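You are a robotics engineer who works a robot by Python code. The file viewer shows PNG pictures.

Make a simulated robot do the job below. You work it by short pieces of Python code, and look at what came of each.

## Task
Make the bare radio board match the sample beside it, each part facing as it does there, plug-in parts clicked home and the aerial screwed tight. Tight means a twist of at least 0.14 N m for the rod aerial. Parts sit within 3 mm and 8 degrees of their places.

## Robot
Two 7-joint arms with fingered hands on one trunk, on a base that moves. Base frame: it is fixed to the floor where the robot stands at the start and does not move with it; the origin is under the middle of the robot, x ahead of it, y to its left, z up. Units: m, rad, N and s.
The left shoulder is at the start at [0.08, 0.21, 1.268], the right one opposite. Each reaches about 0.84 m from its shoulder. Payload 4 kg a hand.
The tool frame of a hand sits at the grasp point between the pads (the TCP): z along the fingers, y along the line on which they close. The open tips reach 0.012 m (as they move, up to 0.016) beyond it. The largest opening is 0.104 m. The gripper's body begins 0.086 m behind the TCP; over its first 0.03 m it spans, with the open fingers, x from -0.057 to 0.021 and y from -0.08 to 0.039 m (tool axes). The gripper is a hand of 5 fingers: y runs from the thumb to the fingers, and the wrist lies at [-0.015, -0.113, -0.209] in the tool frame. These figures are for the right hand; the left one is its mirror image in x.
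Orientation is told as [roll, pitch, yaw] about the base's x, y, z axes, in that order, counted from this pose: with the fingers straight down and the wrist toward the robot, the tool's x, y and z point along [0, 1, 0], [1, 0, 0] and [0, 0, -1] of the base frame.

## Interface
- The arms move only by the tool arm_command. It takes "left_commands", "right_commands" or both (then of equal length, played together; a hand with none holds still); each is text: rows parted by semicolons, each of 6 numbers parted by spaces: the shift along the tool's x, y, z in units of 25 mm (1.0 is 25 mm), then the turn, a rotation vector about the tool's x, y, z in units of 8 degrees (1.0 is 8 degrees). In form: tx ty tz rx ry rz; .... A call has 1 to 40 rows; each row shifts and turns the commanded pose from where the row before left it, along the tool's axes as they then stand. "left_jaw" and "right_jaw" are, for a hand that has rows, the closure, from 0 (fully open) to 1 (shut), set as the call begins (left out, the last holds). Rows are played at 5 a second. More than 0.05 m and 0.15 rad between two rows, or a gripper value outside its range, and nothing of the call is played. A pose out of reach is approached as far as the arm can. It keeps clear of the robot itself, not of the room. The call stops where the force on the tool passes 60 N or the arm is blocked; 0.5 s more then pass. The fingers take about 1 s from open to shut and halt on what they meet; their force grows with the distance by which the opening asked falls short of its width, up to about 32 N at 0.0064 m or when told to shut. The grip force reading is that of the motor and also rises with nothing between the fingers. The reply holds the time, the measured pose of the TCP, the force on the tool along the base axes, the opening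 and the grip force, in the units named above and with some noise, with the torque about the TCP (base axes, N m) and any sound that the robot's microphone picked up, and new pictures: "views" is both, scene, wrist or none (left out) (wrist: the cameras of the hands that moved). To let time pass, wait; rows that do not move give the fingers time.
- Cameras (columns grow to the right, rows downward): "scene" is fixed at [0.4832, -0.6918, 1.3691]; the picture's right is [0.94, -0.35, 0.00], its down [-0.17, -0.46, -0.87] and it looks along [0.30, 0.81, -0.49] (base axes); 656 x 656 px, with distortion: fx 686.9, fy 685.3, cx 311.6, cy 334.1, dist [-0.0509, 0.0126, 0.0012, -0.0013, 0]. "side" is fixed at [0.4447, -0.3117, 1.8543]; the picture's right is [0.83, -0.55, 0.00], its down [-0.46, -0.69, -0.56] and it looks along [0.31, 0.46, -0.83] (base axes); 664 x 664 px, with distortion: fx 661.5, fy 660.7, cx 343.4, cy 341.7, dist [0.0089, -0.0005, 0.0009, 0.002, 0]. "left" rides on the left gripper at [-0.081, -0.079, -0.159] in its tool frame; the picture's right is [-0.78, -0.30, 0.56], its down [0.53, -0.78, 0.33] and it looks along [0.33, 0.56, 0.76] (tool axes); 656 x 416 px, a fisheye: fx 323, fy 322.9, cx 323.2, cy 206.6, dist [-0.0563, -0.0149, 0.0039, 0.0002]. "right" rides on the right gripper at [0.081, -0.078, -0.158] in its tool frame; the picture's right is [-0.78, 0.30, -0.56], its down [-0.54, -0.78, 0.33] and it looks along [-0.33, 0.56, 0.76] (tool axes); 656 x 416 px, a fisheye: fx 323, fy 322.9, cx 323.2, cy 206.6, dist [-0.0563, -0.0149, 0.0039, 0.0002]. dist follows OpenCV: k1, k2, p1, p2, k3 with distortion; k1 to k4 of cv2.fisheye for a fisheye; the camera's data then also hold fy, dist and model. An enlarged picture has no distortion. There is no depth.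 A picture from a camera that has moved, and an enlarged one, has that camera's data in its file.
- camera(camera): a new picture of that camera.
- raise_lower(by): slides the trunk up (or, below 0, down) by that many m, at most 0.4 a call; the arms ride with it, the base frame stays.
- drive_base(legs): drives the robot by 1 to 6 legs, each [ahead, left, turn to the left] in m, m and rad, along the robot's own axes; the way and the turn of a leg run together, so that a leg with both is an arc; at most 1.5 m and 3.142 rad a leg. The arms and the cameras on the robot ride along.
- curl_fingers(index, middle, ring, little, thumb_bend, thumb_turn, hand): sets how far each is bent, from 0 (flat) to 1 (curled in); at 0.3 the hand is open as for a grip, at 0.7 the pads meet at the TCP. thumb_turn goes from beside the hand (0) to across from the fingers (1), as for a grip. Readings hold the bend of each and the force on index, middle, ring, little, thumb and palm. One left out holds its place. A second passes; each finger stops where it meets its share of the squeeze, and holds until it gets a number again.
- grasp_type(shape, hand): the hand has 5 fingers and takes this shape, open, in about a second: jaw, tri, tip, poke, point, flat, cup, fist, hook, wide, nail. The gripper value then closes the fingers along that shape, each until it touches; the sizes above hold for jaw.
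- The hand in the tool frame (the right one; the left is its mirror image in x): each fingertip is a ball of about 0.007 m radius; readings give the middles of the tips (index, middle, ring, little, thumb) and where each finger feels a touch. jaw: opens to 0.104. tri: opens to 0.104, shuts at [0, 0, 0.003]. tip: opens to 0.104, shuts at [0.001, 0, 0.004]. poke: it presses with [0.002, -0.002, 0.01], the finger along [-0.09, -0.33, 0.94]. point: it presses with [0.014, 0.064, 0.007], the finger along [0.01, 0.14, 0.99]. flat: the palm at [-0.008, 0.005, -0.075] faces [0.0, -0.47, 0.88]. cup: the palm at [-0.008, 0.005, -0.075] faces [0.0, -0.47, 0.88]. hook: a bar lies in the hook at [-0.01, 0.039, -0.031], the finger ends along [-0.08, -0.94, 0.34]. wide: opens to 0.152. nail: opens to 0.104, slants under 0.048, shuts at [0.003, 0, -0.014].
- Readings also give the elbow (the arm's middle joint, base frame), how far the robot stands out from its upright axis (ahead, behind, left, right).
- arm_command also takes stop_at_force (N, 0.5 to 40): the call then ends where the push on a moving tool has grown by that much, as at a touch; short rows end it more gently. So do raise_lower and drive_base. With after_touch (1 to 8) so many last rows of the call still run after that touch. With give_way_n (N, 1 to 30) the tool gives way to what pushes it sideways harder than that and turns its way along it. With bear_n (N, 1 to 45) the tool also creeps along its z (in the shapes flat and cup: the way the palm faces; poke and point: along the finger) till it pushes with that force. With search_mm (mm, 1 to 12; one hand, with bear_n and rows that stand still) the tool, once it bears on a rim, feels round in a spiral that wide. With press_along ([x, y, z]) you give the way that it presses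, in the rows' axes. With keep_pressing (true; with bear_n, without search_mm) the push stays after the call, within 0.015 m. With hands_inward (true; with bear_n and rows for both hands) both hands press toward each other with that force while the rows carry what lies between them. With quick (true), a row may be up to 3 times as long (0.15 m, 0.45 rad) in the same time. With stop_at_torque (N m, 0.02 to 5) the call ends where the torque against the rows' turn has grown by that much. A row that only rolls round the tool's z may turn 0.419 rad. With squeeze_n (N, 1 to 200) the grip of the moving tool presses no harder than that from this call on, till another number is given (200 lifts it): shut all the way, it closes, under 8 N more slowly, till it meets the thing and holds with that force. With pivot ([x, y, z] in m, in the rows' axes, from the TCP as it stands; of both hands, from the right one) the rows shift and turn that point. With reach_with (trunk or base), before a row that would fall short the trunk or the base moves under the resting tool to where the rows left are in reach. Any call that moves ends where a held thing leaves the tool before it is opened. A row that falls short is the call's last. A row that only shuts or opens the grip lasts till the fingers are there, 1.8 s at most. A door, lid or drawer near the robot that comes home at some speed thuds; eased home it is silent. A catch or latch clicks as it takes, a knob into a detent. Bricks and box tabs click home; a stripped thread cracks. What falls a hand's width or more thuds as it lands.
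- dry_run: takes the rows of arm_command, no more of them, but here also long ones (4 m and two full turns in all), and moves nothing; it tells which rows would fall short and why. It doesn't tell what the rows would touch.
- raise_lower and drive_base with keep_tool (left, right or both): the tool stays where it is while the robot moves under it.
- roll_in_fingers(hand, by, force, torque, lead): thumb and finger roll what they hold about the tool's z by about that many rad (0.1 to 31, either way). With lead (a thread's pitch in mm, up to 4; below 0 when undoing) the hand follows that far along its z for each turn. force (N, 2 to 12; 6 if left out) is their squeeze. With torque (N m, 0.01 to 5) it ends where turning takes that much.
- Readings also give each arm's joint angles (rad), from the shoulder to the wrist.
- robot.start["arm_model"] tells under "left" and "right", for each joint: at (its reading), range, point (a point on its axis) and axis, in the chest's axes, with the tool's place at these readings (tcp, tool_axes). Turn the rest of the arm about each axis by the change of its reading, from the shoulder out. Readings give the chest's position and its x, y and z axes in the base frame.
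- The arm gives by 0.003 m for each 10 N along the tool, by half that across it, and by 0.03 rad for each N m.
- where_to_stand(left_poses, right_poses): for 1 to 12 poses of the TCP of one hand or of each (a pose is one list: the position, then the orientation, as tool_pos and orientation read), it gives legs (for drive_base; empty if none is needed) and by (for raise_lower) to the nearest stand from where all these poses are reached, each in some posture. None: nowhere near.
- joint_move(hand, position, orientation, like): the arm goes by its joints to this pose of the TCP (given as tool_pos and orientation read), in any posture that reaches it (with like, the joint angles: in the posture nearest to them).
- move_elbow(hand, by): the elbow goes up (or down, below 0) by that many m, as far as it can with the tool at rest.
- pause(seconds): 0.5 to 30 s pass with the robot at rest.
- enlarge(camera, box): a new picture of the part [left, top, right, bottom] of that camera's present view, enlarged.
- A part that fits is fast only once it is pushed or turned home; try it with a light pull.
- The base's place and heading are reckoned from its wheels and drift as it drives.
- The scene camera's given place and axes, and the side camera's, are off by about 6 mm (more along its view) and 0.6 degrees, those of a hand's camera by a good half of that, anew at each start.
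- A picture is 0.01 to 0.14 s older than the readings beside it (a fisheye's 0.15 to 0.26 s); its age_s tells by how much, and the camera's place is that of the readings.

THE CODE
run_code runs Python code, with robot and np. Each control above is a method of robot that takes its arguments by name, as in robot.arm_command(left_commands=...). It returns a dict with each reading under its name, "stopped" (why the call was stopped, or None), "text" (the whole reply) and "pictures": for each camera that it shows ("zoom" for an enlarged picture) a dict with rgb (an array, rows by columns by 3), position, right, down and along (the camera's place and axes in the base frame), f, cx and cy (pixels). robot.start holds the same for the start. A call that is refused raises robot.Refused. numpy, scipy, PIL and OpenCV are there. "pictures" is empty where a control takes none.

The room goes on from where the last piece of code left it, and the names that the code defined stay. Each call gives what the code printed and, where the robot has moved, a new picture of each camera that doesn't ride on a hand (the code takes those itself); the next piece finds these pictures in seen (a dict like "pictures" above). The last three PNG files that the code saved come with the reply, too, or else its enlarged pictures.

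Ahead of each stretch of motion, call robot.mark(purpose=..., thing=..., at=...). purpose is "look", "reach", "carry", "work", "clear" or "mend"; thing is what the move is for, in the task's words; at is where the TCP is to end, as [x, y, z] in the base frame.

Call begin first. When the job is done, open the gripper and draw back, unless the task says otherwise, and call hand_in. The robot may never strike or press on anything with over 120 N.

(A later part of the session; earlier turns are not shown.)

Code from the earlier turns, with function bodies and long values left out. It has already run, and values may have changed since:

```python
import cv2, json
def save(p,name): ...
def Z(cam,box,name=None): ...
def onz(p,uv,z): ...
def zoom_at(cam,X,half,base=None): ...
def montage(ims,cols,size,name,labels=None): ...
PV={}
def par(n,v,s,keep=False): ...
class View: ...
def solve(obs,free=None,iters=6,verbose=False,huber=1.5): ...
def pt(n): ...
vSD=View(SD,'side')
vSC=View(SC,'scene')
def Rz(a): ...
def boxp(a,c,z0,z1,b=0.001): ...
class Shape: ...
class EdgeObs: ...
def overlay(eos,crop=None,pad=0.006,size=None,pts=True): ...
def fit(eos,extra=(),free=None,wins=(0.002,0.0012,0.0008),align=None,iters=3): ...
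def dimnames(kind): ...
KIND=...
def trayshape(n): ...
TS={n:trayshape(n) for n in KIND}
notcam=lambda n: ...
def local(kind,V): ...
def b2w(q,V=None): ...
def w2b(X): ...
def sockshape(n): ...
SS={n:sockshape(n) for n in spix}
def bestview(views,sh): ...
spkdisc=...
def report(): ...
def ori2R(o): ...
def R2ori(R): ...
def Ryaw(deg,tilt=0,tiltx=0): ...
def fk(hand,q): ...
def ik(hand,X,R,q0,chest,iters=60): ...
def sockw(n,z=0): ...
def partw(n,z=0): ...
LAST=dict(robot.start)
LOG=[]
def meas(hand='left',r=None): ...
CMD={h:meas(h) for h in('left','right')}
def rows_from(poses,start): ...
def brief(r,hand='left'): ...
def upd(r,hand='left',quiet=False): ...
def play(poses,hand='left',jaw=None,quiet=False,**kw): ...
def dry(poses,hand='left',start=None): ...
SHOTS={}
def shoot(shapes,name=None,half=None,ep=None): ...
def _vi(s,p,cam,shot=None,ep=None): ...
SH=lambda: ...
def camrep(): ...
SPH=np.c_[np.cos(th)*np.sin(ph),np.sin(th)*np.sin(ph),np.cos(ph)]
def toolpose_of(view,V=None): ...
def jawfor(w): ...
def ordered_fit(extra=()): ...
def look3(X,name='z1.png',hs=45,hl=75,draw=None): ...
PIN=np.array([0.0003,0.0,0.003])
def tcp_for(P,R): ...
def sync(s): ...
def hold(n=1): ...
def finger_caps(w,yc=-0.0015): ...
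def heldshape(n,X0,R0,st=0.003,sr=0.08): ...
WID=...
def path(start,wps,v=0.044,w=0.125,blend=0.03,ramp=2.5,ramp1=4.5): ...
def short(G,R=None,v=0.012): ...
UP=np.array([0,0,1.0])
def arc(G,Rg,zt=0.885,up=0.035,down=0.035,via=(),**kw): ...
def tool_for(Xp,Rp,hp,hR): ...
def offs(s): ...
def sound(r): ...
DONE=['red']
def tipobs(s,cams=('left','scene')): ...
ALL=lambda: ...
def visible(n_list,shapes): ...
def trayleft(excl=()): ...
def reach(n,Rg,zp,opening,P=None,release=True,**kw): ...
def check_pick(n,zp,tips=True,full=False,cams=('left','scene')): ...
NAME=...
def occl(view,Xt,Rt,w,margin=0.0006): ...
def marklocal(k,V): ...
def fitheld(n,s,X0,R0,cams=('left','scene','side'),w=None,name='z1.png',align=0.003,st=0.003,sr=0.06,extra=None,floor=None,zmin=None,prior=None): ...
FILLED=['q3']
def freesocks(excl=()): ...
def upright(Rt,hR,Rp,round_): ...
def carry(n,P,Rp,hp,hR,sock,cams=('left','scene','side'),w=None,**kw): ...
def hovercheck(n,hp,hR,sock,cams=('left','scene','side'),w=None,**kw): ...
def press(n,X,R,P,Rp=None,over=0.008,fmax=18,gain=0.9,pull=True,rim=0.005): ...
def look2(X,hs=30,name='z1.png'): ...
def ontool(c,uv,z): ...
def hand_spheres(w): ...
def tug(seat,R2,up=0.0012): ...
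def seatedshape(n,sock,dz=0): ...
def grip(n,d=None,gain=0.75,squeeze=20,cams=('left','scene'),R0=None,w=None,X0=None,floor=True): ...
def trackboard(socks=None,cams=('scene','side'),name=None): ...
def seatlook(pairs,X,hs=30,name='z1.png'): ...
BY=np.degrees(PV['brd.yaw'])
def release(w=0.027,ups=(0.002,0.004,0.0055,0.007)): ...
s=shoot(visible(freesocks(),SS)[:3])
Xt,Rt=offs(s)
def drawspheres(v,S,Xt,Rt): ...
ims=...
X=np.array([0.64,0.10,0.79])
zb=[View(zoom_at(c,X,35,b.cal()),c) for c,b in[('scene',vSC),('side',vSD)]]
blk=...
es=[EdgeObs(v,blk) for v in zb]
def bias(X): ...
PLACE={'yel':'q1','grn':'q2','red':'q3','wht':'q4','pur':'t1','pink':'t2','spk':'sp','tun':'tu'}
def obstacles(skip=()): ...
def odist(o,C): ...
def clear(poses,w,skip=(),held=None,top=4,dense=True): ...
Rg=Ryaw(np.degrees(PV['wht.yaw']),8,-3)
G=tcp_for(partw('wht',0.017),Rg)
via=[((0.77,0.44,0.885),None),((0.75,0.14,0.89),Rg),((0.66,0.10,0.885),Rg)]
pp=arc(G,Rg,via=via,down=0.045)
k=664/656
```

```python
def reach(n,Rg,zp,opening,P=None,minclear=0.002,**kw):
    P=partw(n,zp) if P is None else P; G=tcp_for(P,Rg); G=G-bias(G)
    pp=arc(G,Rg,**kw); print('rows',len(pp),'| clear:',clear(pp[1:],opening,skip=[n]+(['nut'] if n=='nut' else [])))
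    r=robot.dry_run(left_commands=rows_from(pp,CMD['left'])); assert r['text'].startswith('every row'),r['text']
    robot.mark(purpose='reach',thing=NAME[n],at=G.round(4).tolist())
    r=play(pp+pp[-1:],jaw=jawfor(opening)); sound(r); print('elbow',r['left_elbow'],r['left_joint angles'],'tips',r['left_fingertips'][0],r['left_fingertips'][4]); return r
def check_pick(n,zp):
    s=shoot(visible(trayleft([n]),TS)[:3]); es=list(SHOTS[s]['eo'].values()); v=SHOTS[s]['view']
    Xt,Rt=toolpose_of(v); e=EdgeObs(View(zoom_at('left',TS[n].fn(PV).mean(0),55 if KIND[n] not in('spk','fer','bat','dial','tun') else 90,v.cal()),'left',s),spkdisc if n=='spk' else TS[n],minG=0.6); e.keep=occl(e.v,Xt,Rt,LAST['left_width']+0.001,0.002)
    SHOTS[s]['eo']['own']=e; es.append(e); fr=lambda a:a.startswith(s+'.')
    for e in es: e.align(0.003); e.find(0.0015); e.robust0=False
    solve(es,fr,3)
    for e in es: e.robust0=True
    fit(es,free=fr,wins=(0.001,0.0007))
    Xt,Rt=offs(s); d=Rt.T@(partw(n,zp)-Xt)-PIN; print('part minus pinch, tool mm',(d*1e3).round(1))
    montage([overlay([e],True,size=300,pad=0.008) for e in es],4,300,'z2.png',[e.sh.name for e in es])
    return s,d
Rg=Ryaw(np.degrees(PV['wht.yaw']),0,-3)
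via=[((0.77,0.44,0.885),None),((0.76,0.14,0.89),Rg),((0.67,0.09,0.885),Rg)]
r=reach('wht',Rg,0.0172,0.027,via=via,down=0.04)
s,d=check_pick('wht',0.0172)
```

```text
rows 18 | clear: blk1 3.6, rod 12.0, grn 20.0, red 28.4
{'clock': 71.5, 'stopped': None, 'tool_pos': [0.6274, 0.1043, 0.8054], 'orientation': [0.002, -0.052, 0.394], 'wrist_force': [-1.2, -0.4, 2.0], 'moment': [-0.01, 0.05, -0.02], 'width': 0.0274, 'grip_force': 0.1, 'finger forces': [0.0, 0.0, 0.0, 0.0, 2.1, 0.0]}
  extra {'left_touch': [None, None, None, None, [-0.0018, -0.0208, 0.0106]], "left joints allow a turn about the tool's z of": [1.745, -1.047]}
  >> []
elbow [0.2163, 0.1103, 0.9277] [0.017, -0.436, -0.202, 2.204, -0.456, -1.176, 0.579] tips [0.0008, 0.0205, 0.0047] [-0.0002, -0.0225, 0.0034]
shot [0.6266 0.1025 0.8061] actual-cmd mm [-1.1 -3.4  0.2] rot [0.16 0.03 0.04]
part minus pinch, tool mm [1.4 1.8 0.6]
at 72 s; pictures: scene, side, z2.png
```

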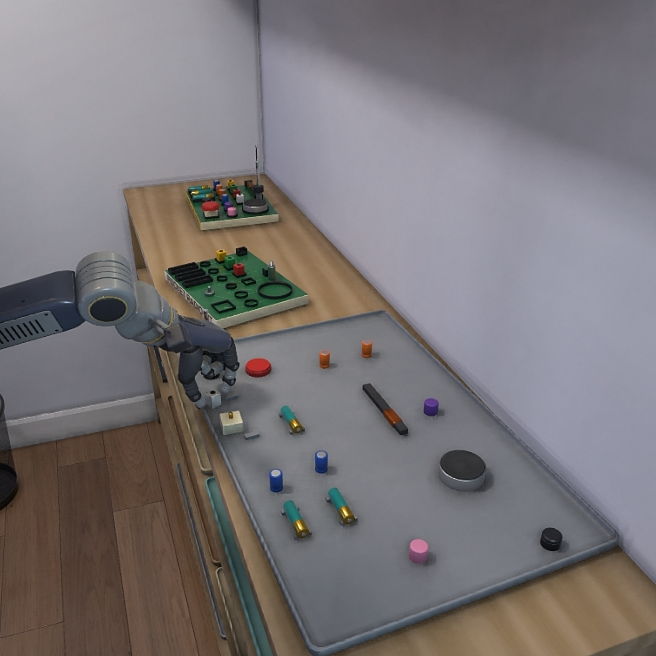

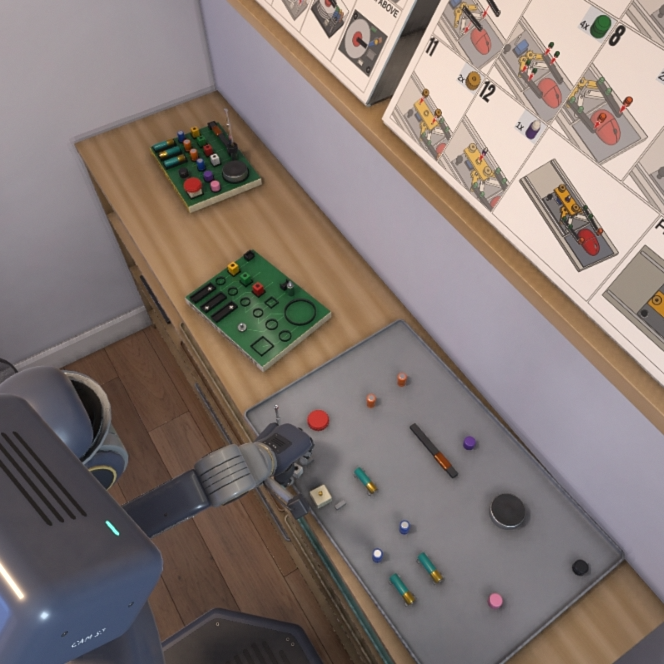

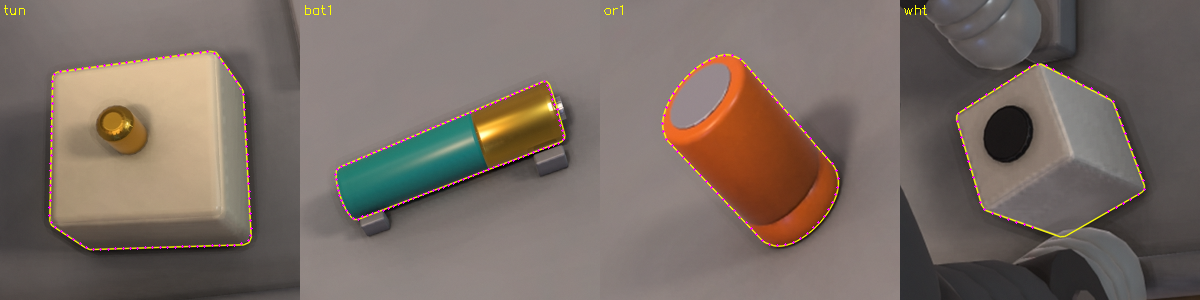

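```python
A,RA=CMD['left']; dd=RA@np.array([0.0012,0.0016,0]); dd[2]=0.0006
play([(A+dd,RA)],quiet=True)
hp,hR=grip('wht',squeeze=11,cams=('left','scene'))
```

```text
{'clock': 73.9, 'stopped': None, 'tool_pos': [0.6271, 0.1045, 0.805], 'orientation': [0.003, -0.049, 0.393], 'wrist_force': [-1.0, -1.3, 1.9], 'moment': [-0.05, 0.03, 0.03], 'width': 0.0108, 'grip_force': 10.8, 'finger forces': [8.6, 0.0, 0.1, 0.0, 10.7, 0.0]}
  extra {'left_mean force': [-0.82, -0.46, 1.39], 'left_touch': [[-0.0013, 0.0015, 0.004], None, None, None, [-0.0006, -0.0161, 0.0039]], 'right_mean force': [0.1, -0.12, -0.3], "left joints allow a turn about the tool's z of": [1.745, -1.047]}
  >> []
  (align differs) left [0.4312 0.1725] [-0.6037 -1.4661]
  (align differs) scene [-3.0758  3.0758] [0.8389 2.7962]
held wht base [0.6249 0.1031 0.7857] tilt/yaw [-0.1  0.7 20.1] in tool mm [-1.2 -3.7 20.2] sd [0.12, 0.28, 0.22] [0.6, 0.6, 1.2]
shot [0.627  0.1051 0.8061] actual-cmd mm [-1.8 -2.5 -0.5] rot [0.3  0.09 0.04]
at 74 s; pictures: scene, side, z3.png
```

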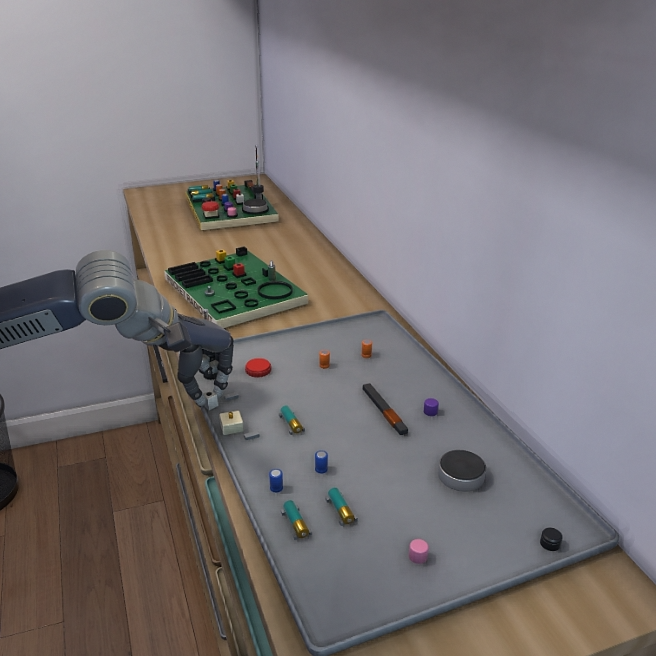

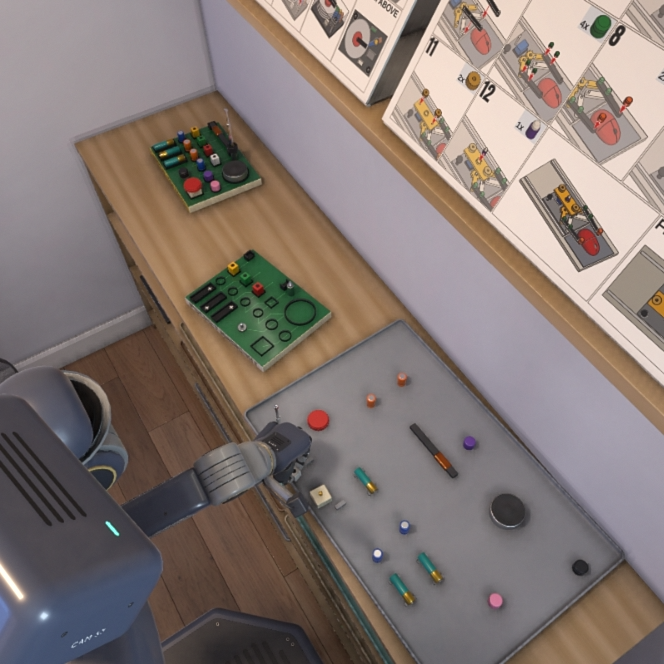

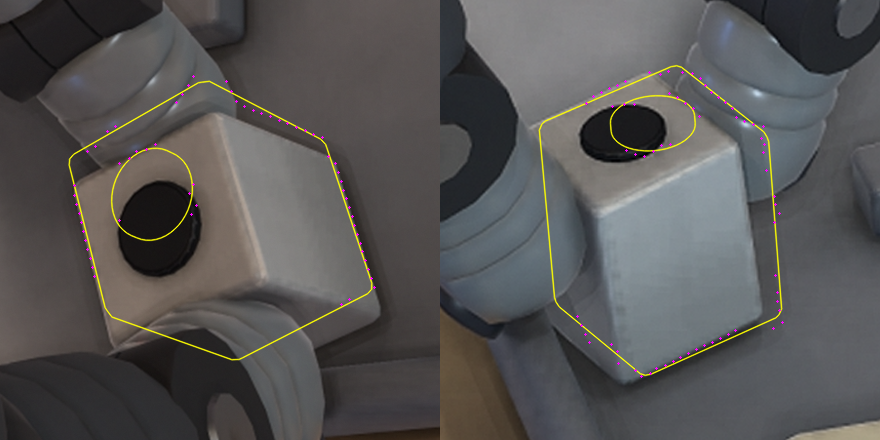

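```python
s=list(SHOTS)[-1]; Xt,Rt=toolpose_of(SHOTS[s]['view'])
X0=partw('wht')+Rz(PV['wht.yaw'])@np.array([-0.0072,0,0])
X,R,hp,hR=fitheld('wht',s,X0,Rz(PV['wht.yaw']),cams=('left','scene'),align=0.0015,name='z3.png',st=0.0015)
def touchy(r=None):
    t=(r or LAST).get('left_touch'); return (t[0][1]+t[4][1])/2 if t and t[0] and t[4] else None
def carry(n,P,Rp,hp,hR,sock,cams=('left','scene','side'),w=None,yaim=0,**kw):
    G,Rg=tool_for(P,Rp,hp+[0,yaim,0],hR); G=G-bias(G); pp=arc(G,Rg,**kw); y0=touchy(); w=w or WID[KIND[n]]
    held=np.array([np.r_[hp+hR@[0,0,w/2*0.8],w/2*0.9]]) if KIND[n] not in('spk','dial','fer','bat') else None
    print('rows',len(pp),'| clear:',clear(pp[1:],w,skip=[n],held=held))
    r=robot.dry_run(left_commands=rows_from(pp,CMD['left'])); assert r['text'].startswith('every row'),r['text']
    robot.mark(purpose='carry',thing=NAME[n],at=G.round(4).tolist())
    r=play(pp+pp[-1:]); sound(r); print('elbow',r['left_elbow'],r['left_joint angles'])
    y1=touchy(r)
    if y0 is not None and y1 is not None and abs(y1-y0)>0.0012: hp=hp+[0,y1-y0,0]; print('pinch shifted',y1-y0)
    return hovercheck(n,hp,hR,sock,cams,w)
if abs(X[2]-PV['tray.z'])<0.002:
    RA=CMD['left'][1]; via=[((0.67,0.09,0.885),RA),((0.76,0.14,0.89),None),((0.775,0.38,0.885),None)]
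    X,R,hp,hR=carry('wht',sockw('q4',0.011),Rz(PV['brd.yaw']),hp,hR,'q4',via=via,yaim=0.003,up=0.04)
```

```text
held wht base [0.6229 0.1018 0.7863] tilt/yaw [-0.5 -2.4 18.9] in tool mm [-1.5 -6.2 19.2] sd [0.11, 0.34, 0.27] [0.5, 0.5, 1.0]
rows 16 | clear: pin 9.1, post 10.1, rod 16.1, f2 16.5
{'clock': 78.1, 'stopped': None, 'tool_pos': [0.7747, 0.4402, 0.8344], 'orientation': [0.017, -0.008, 0.265], 'wrist_force': [-0.4, 0.0, -0.4], 'moment': [0.01, 0.0, -0.01], 'width': 0.0104, 'grip_force': 11.0, 'finger forces': [9.7, 0.1, 0.0, 0.1, 9.7, 0.0]}
  extra {'left_touch': [[-0.0005, 0.0012, 0.0036], None, None, None, [-0.0007, -0.0141, 0.0025]], "left joints allow a turn about the tool's z of": [1.396, -2.443]}
  >> []
elbow [0.4795, 0.2074, 0.9332] [0.7, 0.59, 0.175, 1.302, 0.257, -1.326, -0.604]
shot [0.7759 0.4401 0.8328] actual-cmd mm [-1.4 -0.8  0.1] rot [ 0.11  0.02 -0.01]
held wht base [0.7704 0.4367 0.814 ] tilt/yaw [ 0.4  0.7 13.9] in tool mm [-2.3 -6.3 18.5] sd [0.07, 0.14, 0.12] [0.4, 0.4, 0.9]
from socket (board axes, mm) [-3.22 -0.27 11.81] board yaw 11.6
at 78 s; pictures: scene, side, z3.png, z2.png, z1.png
```

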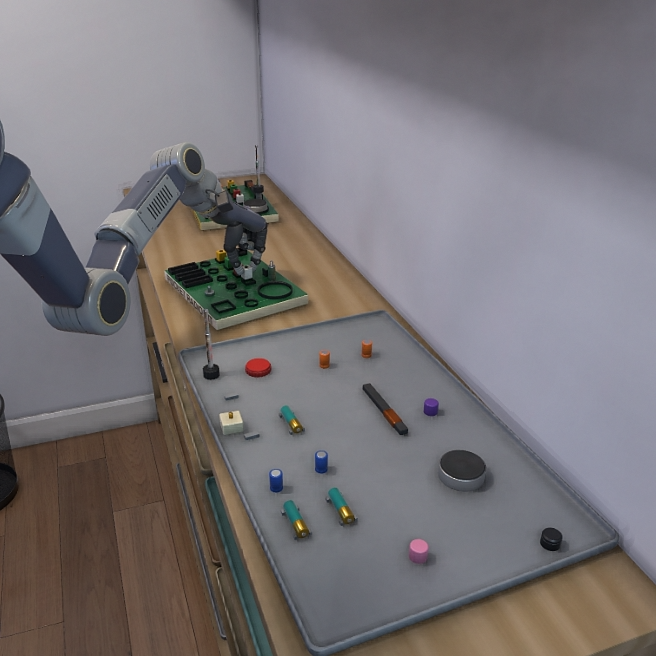

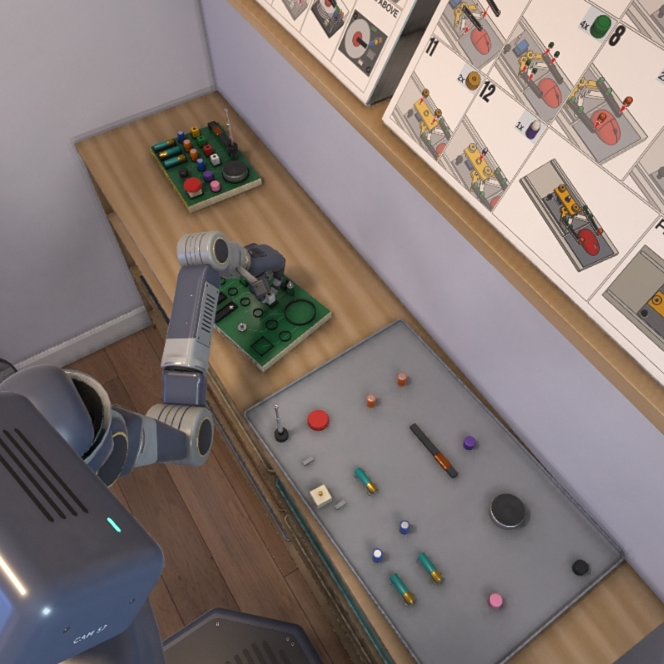

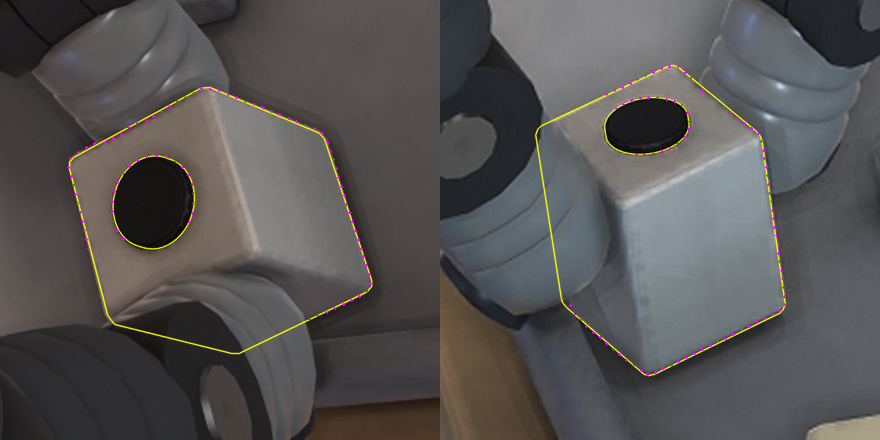

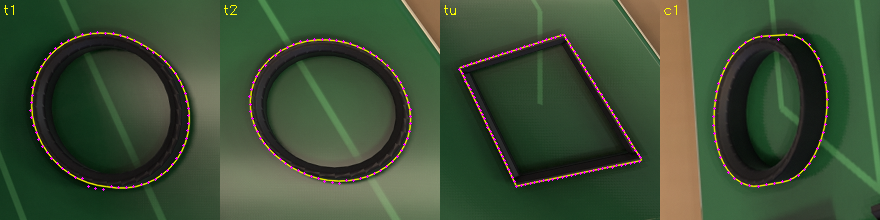

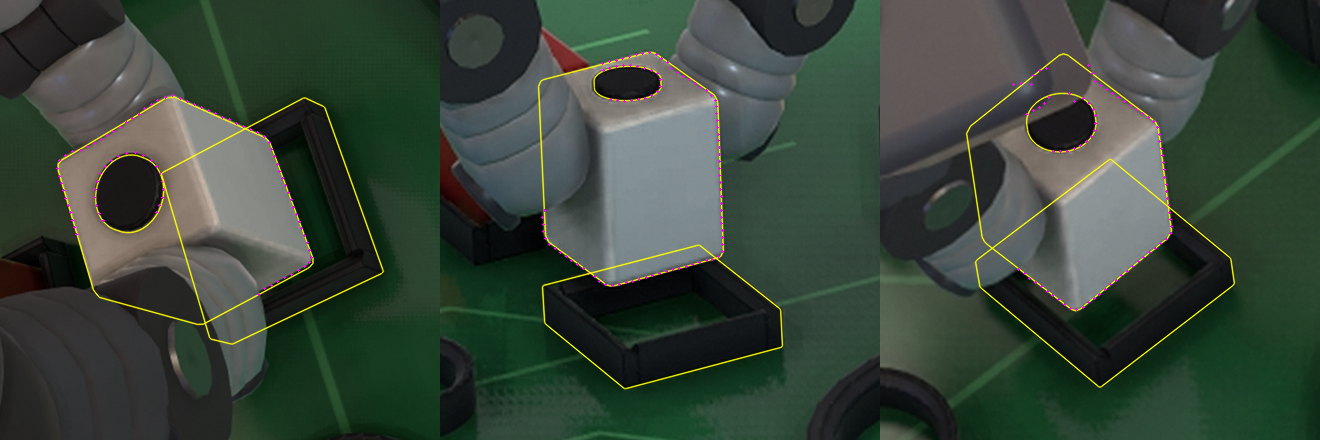

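```python
r=press('wht',X,R,sockw('q4'),Rz(PV['brd.yaw']),pull=False,gain=0.95); print(r['left_bend'],r['left_fingertips'])
for l in LOG:
    if l.get('left_shape')=='tip' and l['left_grip_force']<1: print(l['left_width'],l['left_bend'],l['left_fingertips'][0][1],l['left_fingertips'][4][1])
```

```text
{'clock': 80.3, 'stopped': None, 'tool_pos': [0.7773, 0.4399, 0.8198], 'orientation': [0.012, -0.027, 0.232], 'wrist_force': [-1.6, -0.5, 11.4], 'moment': [-0.03, 0.09, -0.05], 'width': 0.0107, 'grip_force': 10.8, 'finger forces': [10.6, 0.1, 0.0, 0.1, 12.2, 0.1]}
  extra {'left_touch': [[-0.0013, 0.0014, 0.0042], None, None, None, [-0.0008, -0.0138, 0.0028]], "left joints allow a turn about the tool's z of": [1.222, -2.443], 'heard': 'snap'}
  >> ['heard: snap']
seat z expected 0.8208 now 0.8198
[0.7, 1.0, 1.0, 1.0, 0.6, 1.0] [[-0.0006, 0.006, 0.0048], [0.007, -0.0017, -0.0587], [0.0251, -0.0051, -0.0663], [0.0374, -0.005, -0.0709], [-0.0012, -0.0191, 0.0022]]
0.1034 [0.31, 0.9, 0.92, 0.92, 0.3, 0.97] 0.0582 -0.0599
0.032 [0.57, 0.93, 0.95, 0.96, 0.57, 1.0] 0.0235 -0.0239
0.0321 [0.57, 0.93, 0.95, 0.96, 0.57, 1.0] 0.0235 -0.0239
0.0273 [0.59, 0.93, 0.95, 0.96, 0.59, 1.0] 0.0201 -0.0208
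0.0273 [0.59, 0.93, 0.95, 0.96, 0.59, 1.0] 0.0201 -0.0208
0.0264 [0.58, 0.93, 0.95, 0.96, 0.59, 1.0] 0.0206 -0.0224
0.0172 [0.63, 1.0, 1.0, 1.0, 0.61, 1.0] 0.0156 -0.0186
0.0297 [0.59, 0.96, 0.98, 0.97, 0.58, 1.0] 0.0196 -0.021
0.0283 [0.59, 0.93, 0.95, 0.96, 0.6, 1.0] 0.0212 -0.0216
0.0266 [0.59, 0.96, 0.98, 0.98, 0.6, 1.0] 0.0205 -0.0205
0.0274 [0.59, 0.93, 0.95, 0.96, 0.59, 1.0] 0.0205 -0.0225
0.0277 [0.59, 0.93, 0.95, 0.96, 0.59, 1.0] 0.0205 -0.0212
at 80 s; pictures: scene, side
```

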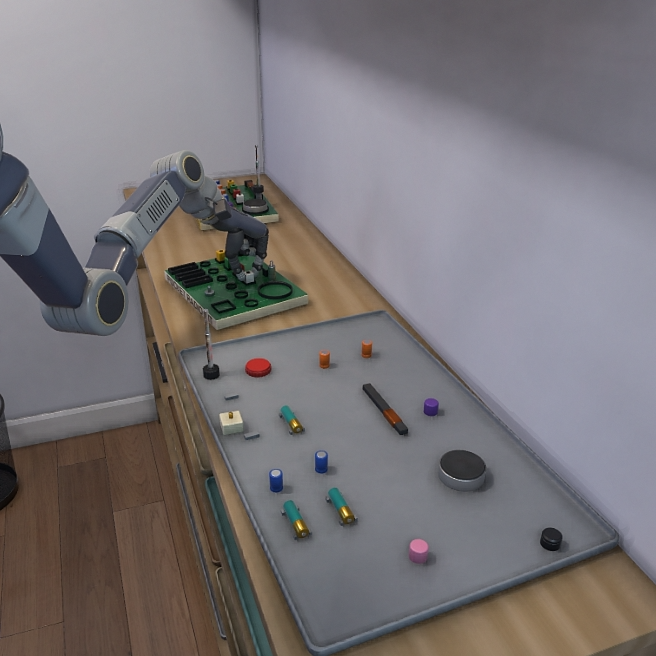

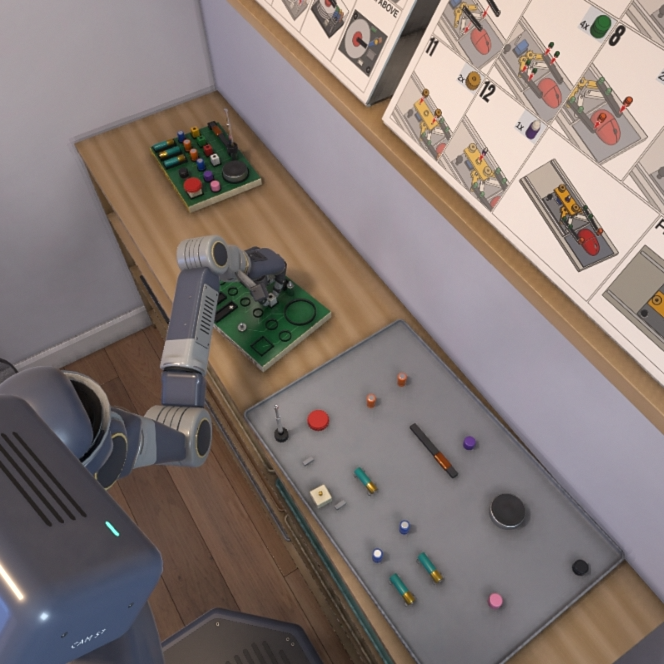

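```python
A,RA=CMD['left']
robot.mark(purpose='clear',thing='white can',at=(A+UP*0.004).round(4).tolist())
r=play([(A+UP*0.003,RA),(A+UP*0.0045,RA)])
r=upd(robot.curl_fingers(index=0.66,thumb_bend=0.555,hand='left')); sound(r); print(r['left_bend'],r['left_fingertips'])
seatlook([seatedshape('wht','q4'),seatedshape('red','q3'),SS['c4']],sockw('q4',0.012))
```

```text
{'clock': 81.0, 'stopped': None, 'tool_pos': [0.7772, 0.4397, 0.8202], 'orientation': [0.009, -0.024, 0.232], 'wrist_force': [-0.7, 1.0, 6.7], 'moment': [-0.02, 0.0, -0.02], 'width': 0.0107, 'grip_force': 11.1, 'finger forces': [10.7, 0.1, 0.0, 0.0, 10.9, 0.0]}
  extra {'left_touch': [[-0.0008, 0.0018, 0.0032], None, None, None, [-0.0004, -0.0142, 0.0025]], "left joints allow a turn about the tool's z of": [1.396, -2.443]}
{'clock': 82.3, 'stopped': None, 'tool_pos': [0.7776, 0.4409, 0.8173], 'orientation': [0.007, -0.022, 0.231], 'wrist_force': [-0.4, 0.2, -0.3], 'moment': [0.01, -0.01, 0.0], 'width': 0.0207, 'grip_force': 0.1, 'finger forces': [0.0, 0.0, 0.0, 0.1, 0.0, 0.0]}
  extra {'left_mean force': [0.26, 0.1, 1.9], 'right_mean force': [0.07, 0.15, -0.06]}
  >> []
[0.67, 1.0, 1.0, 1.0, 0.58, 1.0] [[-0.0021, 0.0109, 0.0034], [0.0082, -0.0031, -0.0586], [0.0251, -0.0051, -0.0663], [0.0374, -0.005, -0.0709], [0.001, -0.0249, 0.0029]]
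at 82 s; pictures: scene, side, z1.png
```

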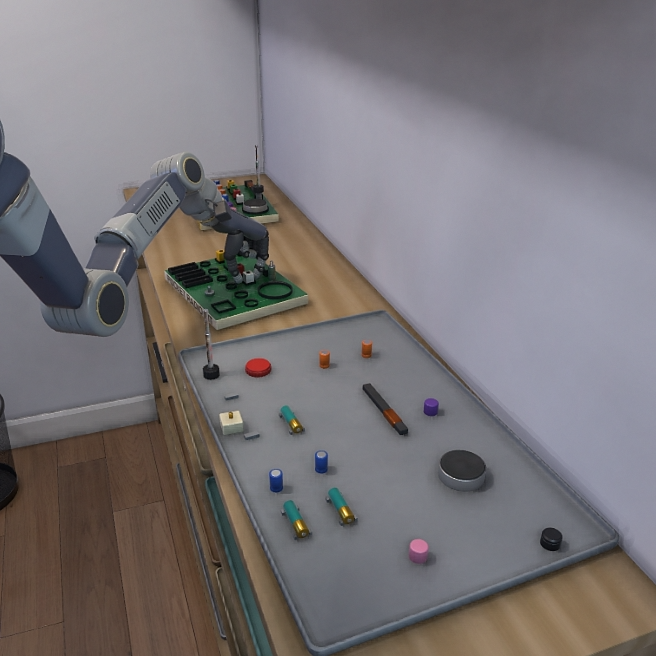

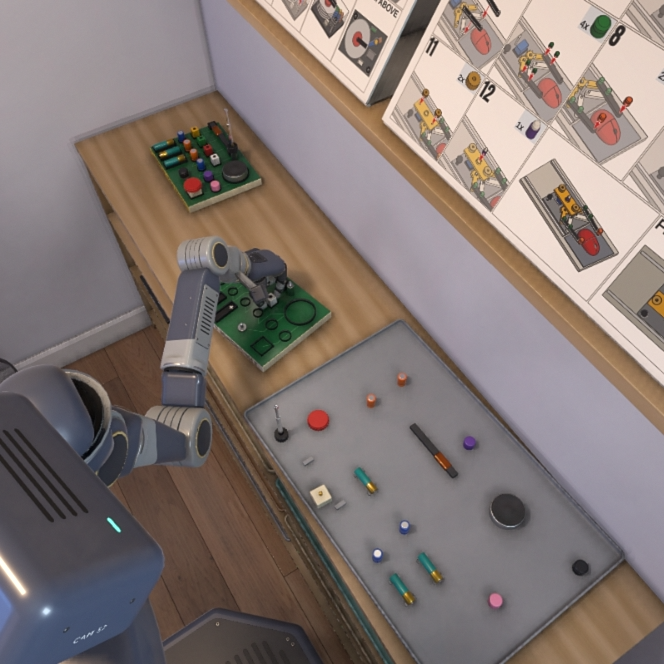

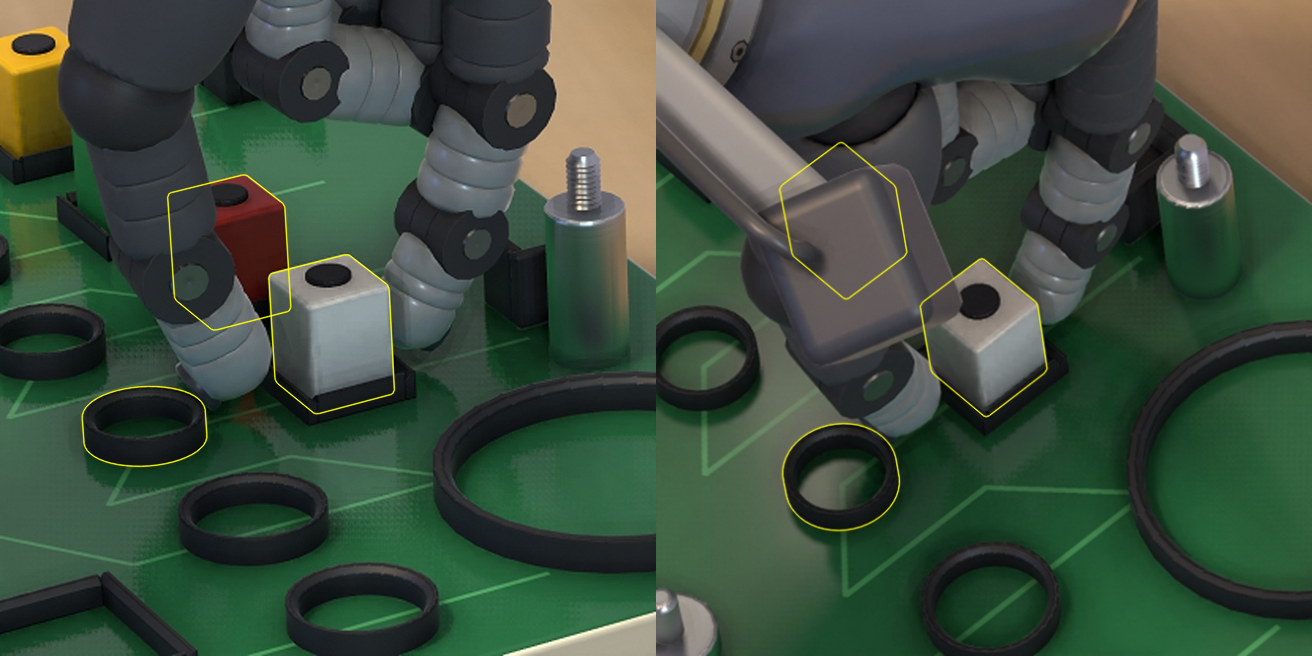

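```python
DONE.append('wht'); FILLED.append('q4')
for yaw in(BY,BY-25,BY+25):
    R=Ryaw(yaw,0,-2); print(yaw,clear([(tcp_for(sockw('sp',z),R),R) for z in(0.011,0.02,0.03,0.045)],0.066,skip=['spk']))
A,RA=CMD['left']
robot.mark(purpose='clear',thing='white can',at=(A+UP*0.034).round(4).tolist())
r=play(path(CMD['left'],[(A+UP*0.034,RA)],v=0.02,ramp=1.5,ramp1=1),quiet=True); sound(r); print(r['left_width'])
Rg=Ryaw(-5,0,-2)
r=reach('spk',Rg,0.0145,0.070,up=0.012,down=0.03)
s,d=check_pick('spk',0.0145)
```

```text
11.573590633311245 pin 11.7, post 17.7, wht 31.1, f2 41.1
-13.426409366688755 pin 12.2, post 19.5, wht 24.2, f2 42.0
36.57359063331124 pin 8.7, post 15.2, wht 29.9, f2 37.6
  >> []
0.0253
rows 19 | clear: pin 20.6, post 30.5, wht 45.5, wall 46.2
{'clock': 88.0, 'stopped': None, 'tool_pos': [0.8771, -0.1499, 0.8027], 'orientation': [0.0, -0.035, -0.086], 'wrist_force': [-0.1, -0.8, -0.3], 'moment': [0.01, -0.03, -0.01], 'width': 0.0707, 'grip_force': 0.2, 'finger forces': [0.0, 0.1, 0.0, 0.1, 0.1, 0.1]}
  extra {"left joints allow a turn about the tool's z of": [1.745, -1.222]}
  >> []
elbow [0.5241, 0.0547, 0.9451] [-0.36, 0.663, -0.318, 1.089, -0.18, -1.147, 0.611] tips [0.0, 0.042, 0.0042] [-0.0002, -0.0429, 0.0024]
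shot [ 0.879  -0.1513  0.8044] actual-cmd mm [ 0.5 -2.5  1.1] rot [-0.01 -0.1  -0.02]
part minus pinch, tool mm [1.1 0.4 1.5]
at 88 s; pictures: scene, side, z2.png
```

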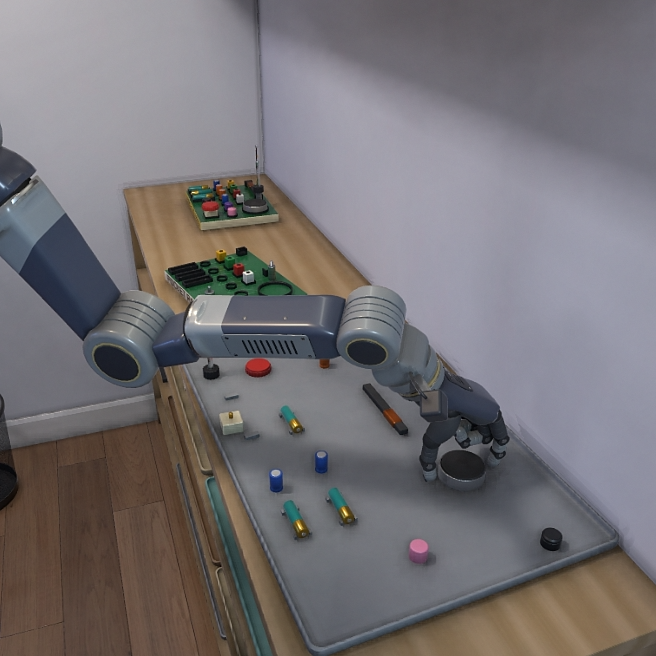

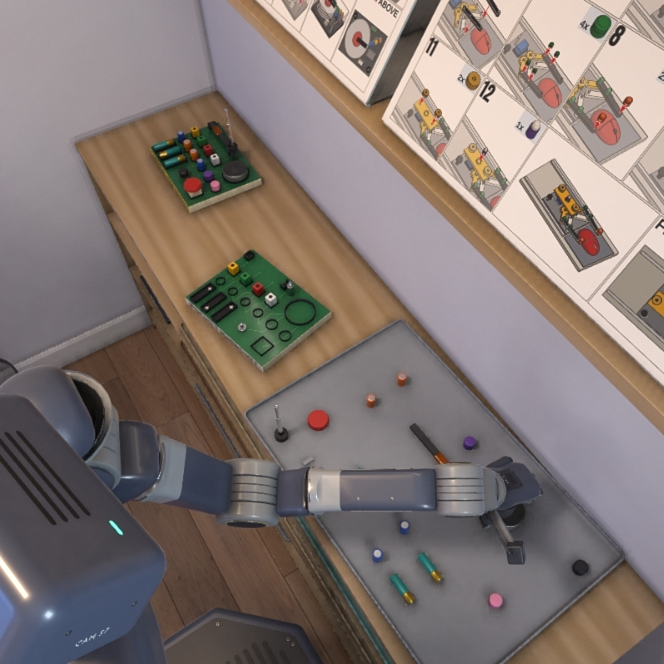

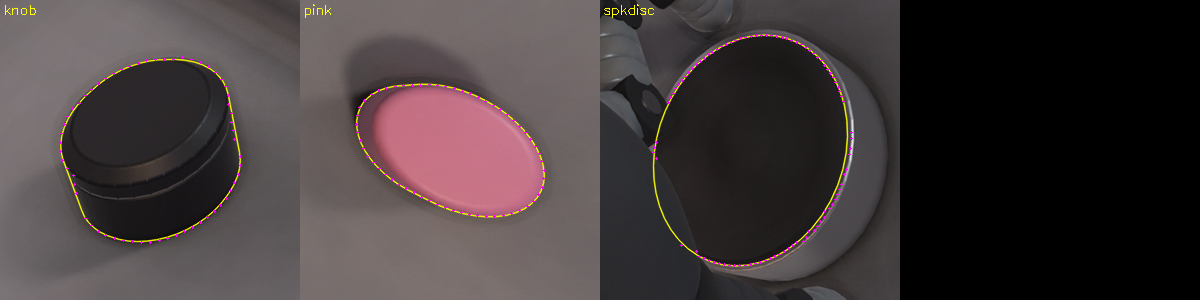

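```python
def grip(n,d=None,gain=0.8,squeeze=11,cams=('left','scene'),R0=None,w=None,X0=None,floor=True):
    if d is not None:
        A,RA=CMD['left']; play([(A+gain*(RA@np.array(d)),RA)],quiet=True)
    r=play(hold(),jaw=1.0,squeeze_n=squeeze); sound(r)
    s=shoot(visible(trayleft([n]),TS)[:2]); es=list(SHOTS[s]['eo'].values())
    if es: fit(es,free=lambda a:a.startswith(s+'.'),align=0.003)
    Xt,Rt=toolpose_of(SHOTS[s]['view'])
    if X0 is None:
        X0=partw(n); ty=touchy(r)
        if ty is not None:
            q=Rt.T@(X0+UP*max(Xt[2]-0.003-X0[2],0)-Xt); dd=Rt[:,1]*(ty+0.0005-q[1]); dd[2]=0; X0=X0+dd
    X,R,hp,hR=fitheld(n,s,X0,Rz(PV[n+'.yaw']) if R0 is None else R0,cams=cams,w=w,floor=floor,name='z3.png',st=0.002,align=0.002)
    offs(s)
    return hp,hR
def Rround(hR,yaw):
    """part attitude: upright, spun so that the tool has this yaw"""
    Rt=hR.T; y=np.arctan2(Rt[1,1],Rt[0,1]); return Rz(np.radians(yaw)-y)
hp,hR=grip('spk',d,squeeze=12)
print(np.degrees(R2ori(Rround(hR,BY)@hR.T)))
X,R,hp,hR=carry('spk',sockw('sp',0.0105),Rround(hR,BY),hp,hR,'sp')
```

```text
{'clock': 90.0, 'stopped': None, 'tool_pos': [0.8784, -0.1489, 0.8013], 'orientation': [0.0, -0.035, -0.086], 'wrist_force': [-0.4, 0.2, -0.4], 'moment': [0.02, 0.02, -0.01], 'width': 0.0496, 'grip_force': 12.3, 'finger forces': [11.4, 0.0, 0.0, 0.0, 11.5, 0.0]}
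  extra {'left_mean force': [-0.12, 0.05, 0.07], 'left_touch': [[-0.0005, 0.0271, 0.0044], None, None, None, [-0.0004, -0.0291, 0.0031]], 'right_mean force': [0.32, 0.1, -0.11], "left joints allow a turn about the tool's z of": [1.745, -1.222]}
  >> []
held spk base [ 0.8786 -0.1499  0.7859] tilt/yaw [ 0.6 -1.7 -0.2] in tool mm [-0.5 -0.6 17.3] sd [0.15, 0.15, 0.18] [0.3, 0.3, 2.0]
shot [ 0.8786 -0.1495  0.8032] actual-cmd mm [-0.3 -1.5  1.1] rot [ 0.18 -0.16 -0.01]
[-0.5882 -0.5511 11.5736]
rows 18 | clear: pin 20.8, post 28.7, wht 41.4, f2 51.3
{'clock': 94.6, 'stopped': None, 'tool_pos': [0.8082, 0.385, 0.8292], 'orientation': [-0.013, -0.011, 0.205], 'wrist_force': [-0.1, -0.8, -0.6], 'moment': [0.02, 0.0, 0.03], 'width': 0.0488, 'grip_force': 12.3, 'finger forces': [11.7, 0.0, 0.0, 0.1, 11.5, 0.0]}
  extra {'left_touch': [[0.0002, 0.028, 0.0039], None, None, None, [0.0013, -0.0289, 0.0036]], "left joints allow a turn about the tool's z of": [1.396, -2.443]}
  >> []
elbow [0.4864, 0.1867, 0.9266] [0.599, 0.567, 0.143, 1.318, 0.258, -1.312, -0.524]
shot [0.8082 0.387  0.8293] actual-cmd mm [-2.   0.2 -0.9] rot [ 0.08 -0.09  0.26]
held spk base [0.8076 0.3858 0.8132] tilt/yaw [ 1.5  0.2 17.9] in tool mm [-0.6 -0.9 16.2] sd [0.08, 0.13, 0.12] [0.2, 0.3, 2.0]
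from socket (board axes, mm) [-0.98  1.34 11.08] board yaw 11.6
at 95 s; pictures: scene, side, z3.png, z2.png, z1.png
```

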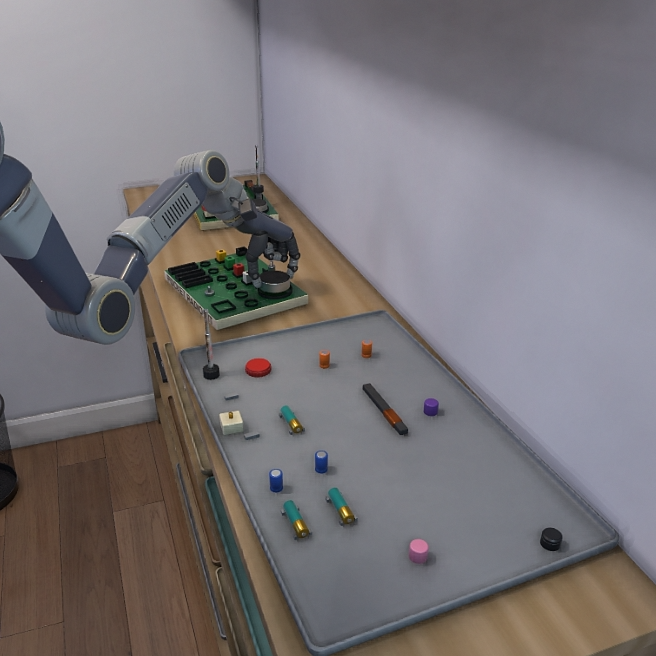

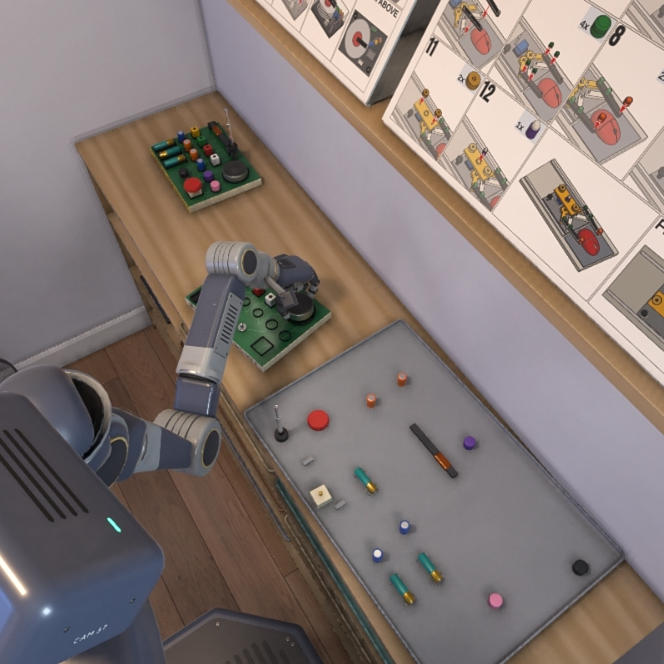

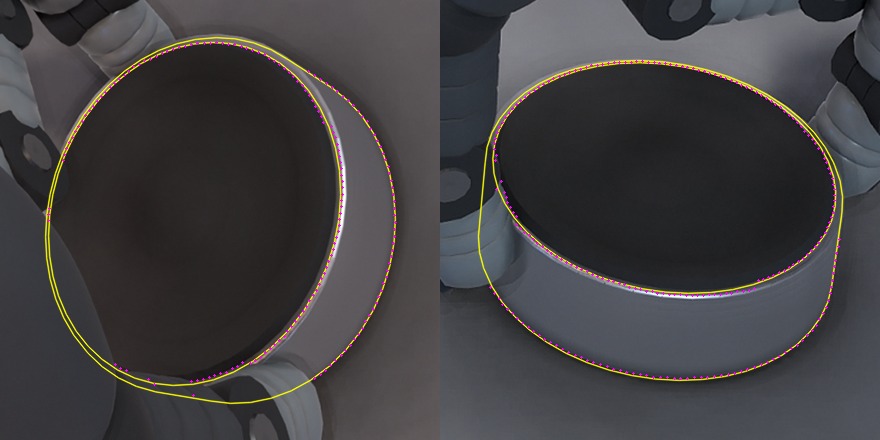

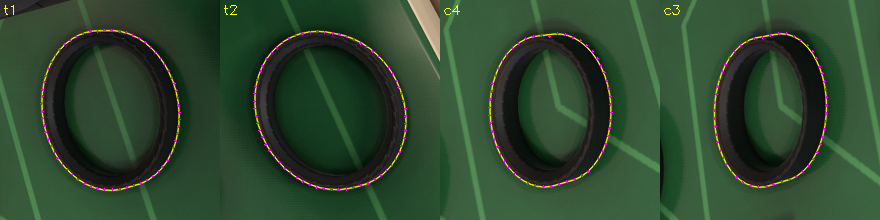

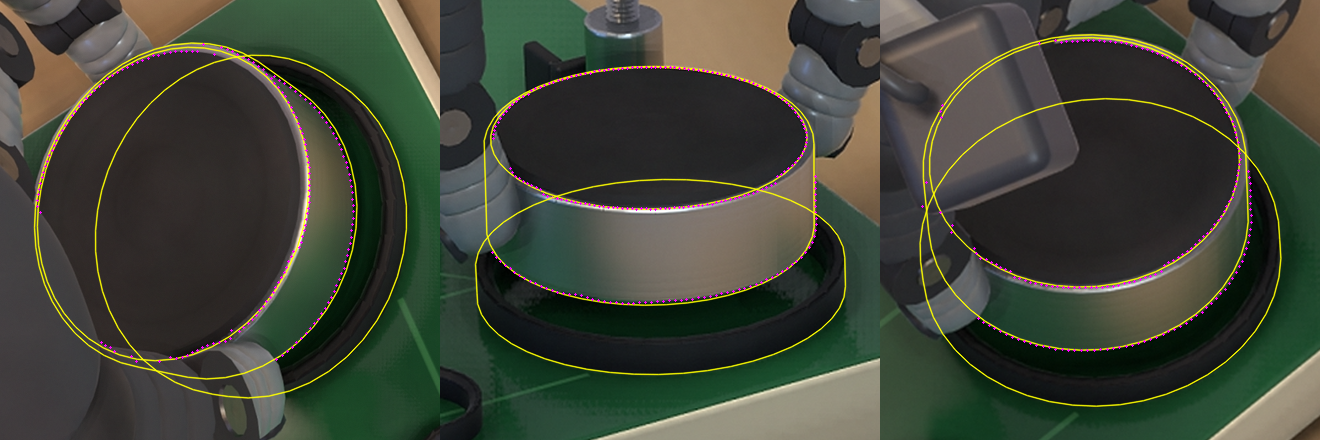

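```python
r=press('spk',X,R,sockw('sp'),None,pull=False,rim=0.006)
if 'snap' in str(r.get('heard')):
    robot.mark(purpose='clear',thing='speaker',at=CMD['left'][0].round(4).tolist()); release(0.067,ups=(0.003,0.006,0.008,0.009))
seatlook([seatedshape('spk','sp'),SS['t1']],sockw('sp',0.012),hs=36)
```

```text
{'clock': 97.0, 'stopped': None, 'tool_pos': [0.8108, 0.3852, 0.8176], 'orientation': [-0.034, -0.025, 0.207], 'wrist_force': [-2.4, -1.0, 11.8], 'moment': [-0.03, 0.06, 0.0], 'width': 0.0493, 'grip_force': 11.9, 'finger forces': [11.6, 0.0, 0.0, 0.1, 14.4, 0.0]}
  extra {'left_touch': [[0.0007, 0.0273, 0.0037], None, None, None, [0.001, -0.0304, 0.0024]], "left joints allow a turn about the tool's z of": [1.396, -2.443], 'heard': 'snap'}
  >> ['heard: snap']
seat z expected 0.8184 now 0.8176
released 0.0658 [0.0, 0.0, 0.1, 0.1, 0.0, 0.1] [0.4, -0.5, 0.0] [0.8098, 0.3835, 0.8183] HEARD None 98.3
at 98 s; pictures: scene, side, z1.png
```

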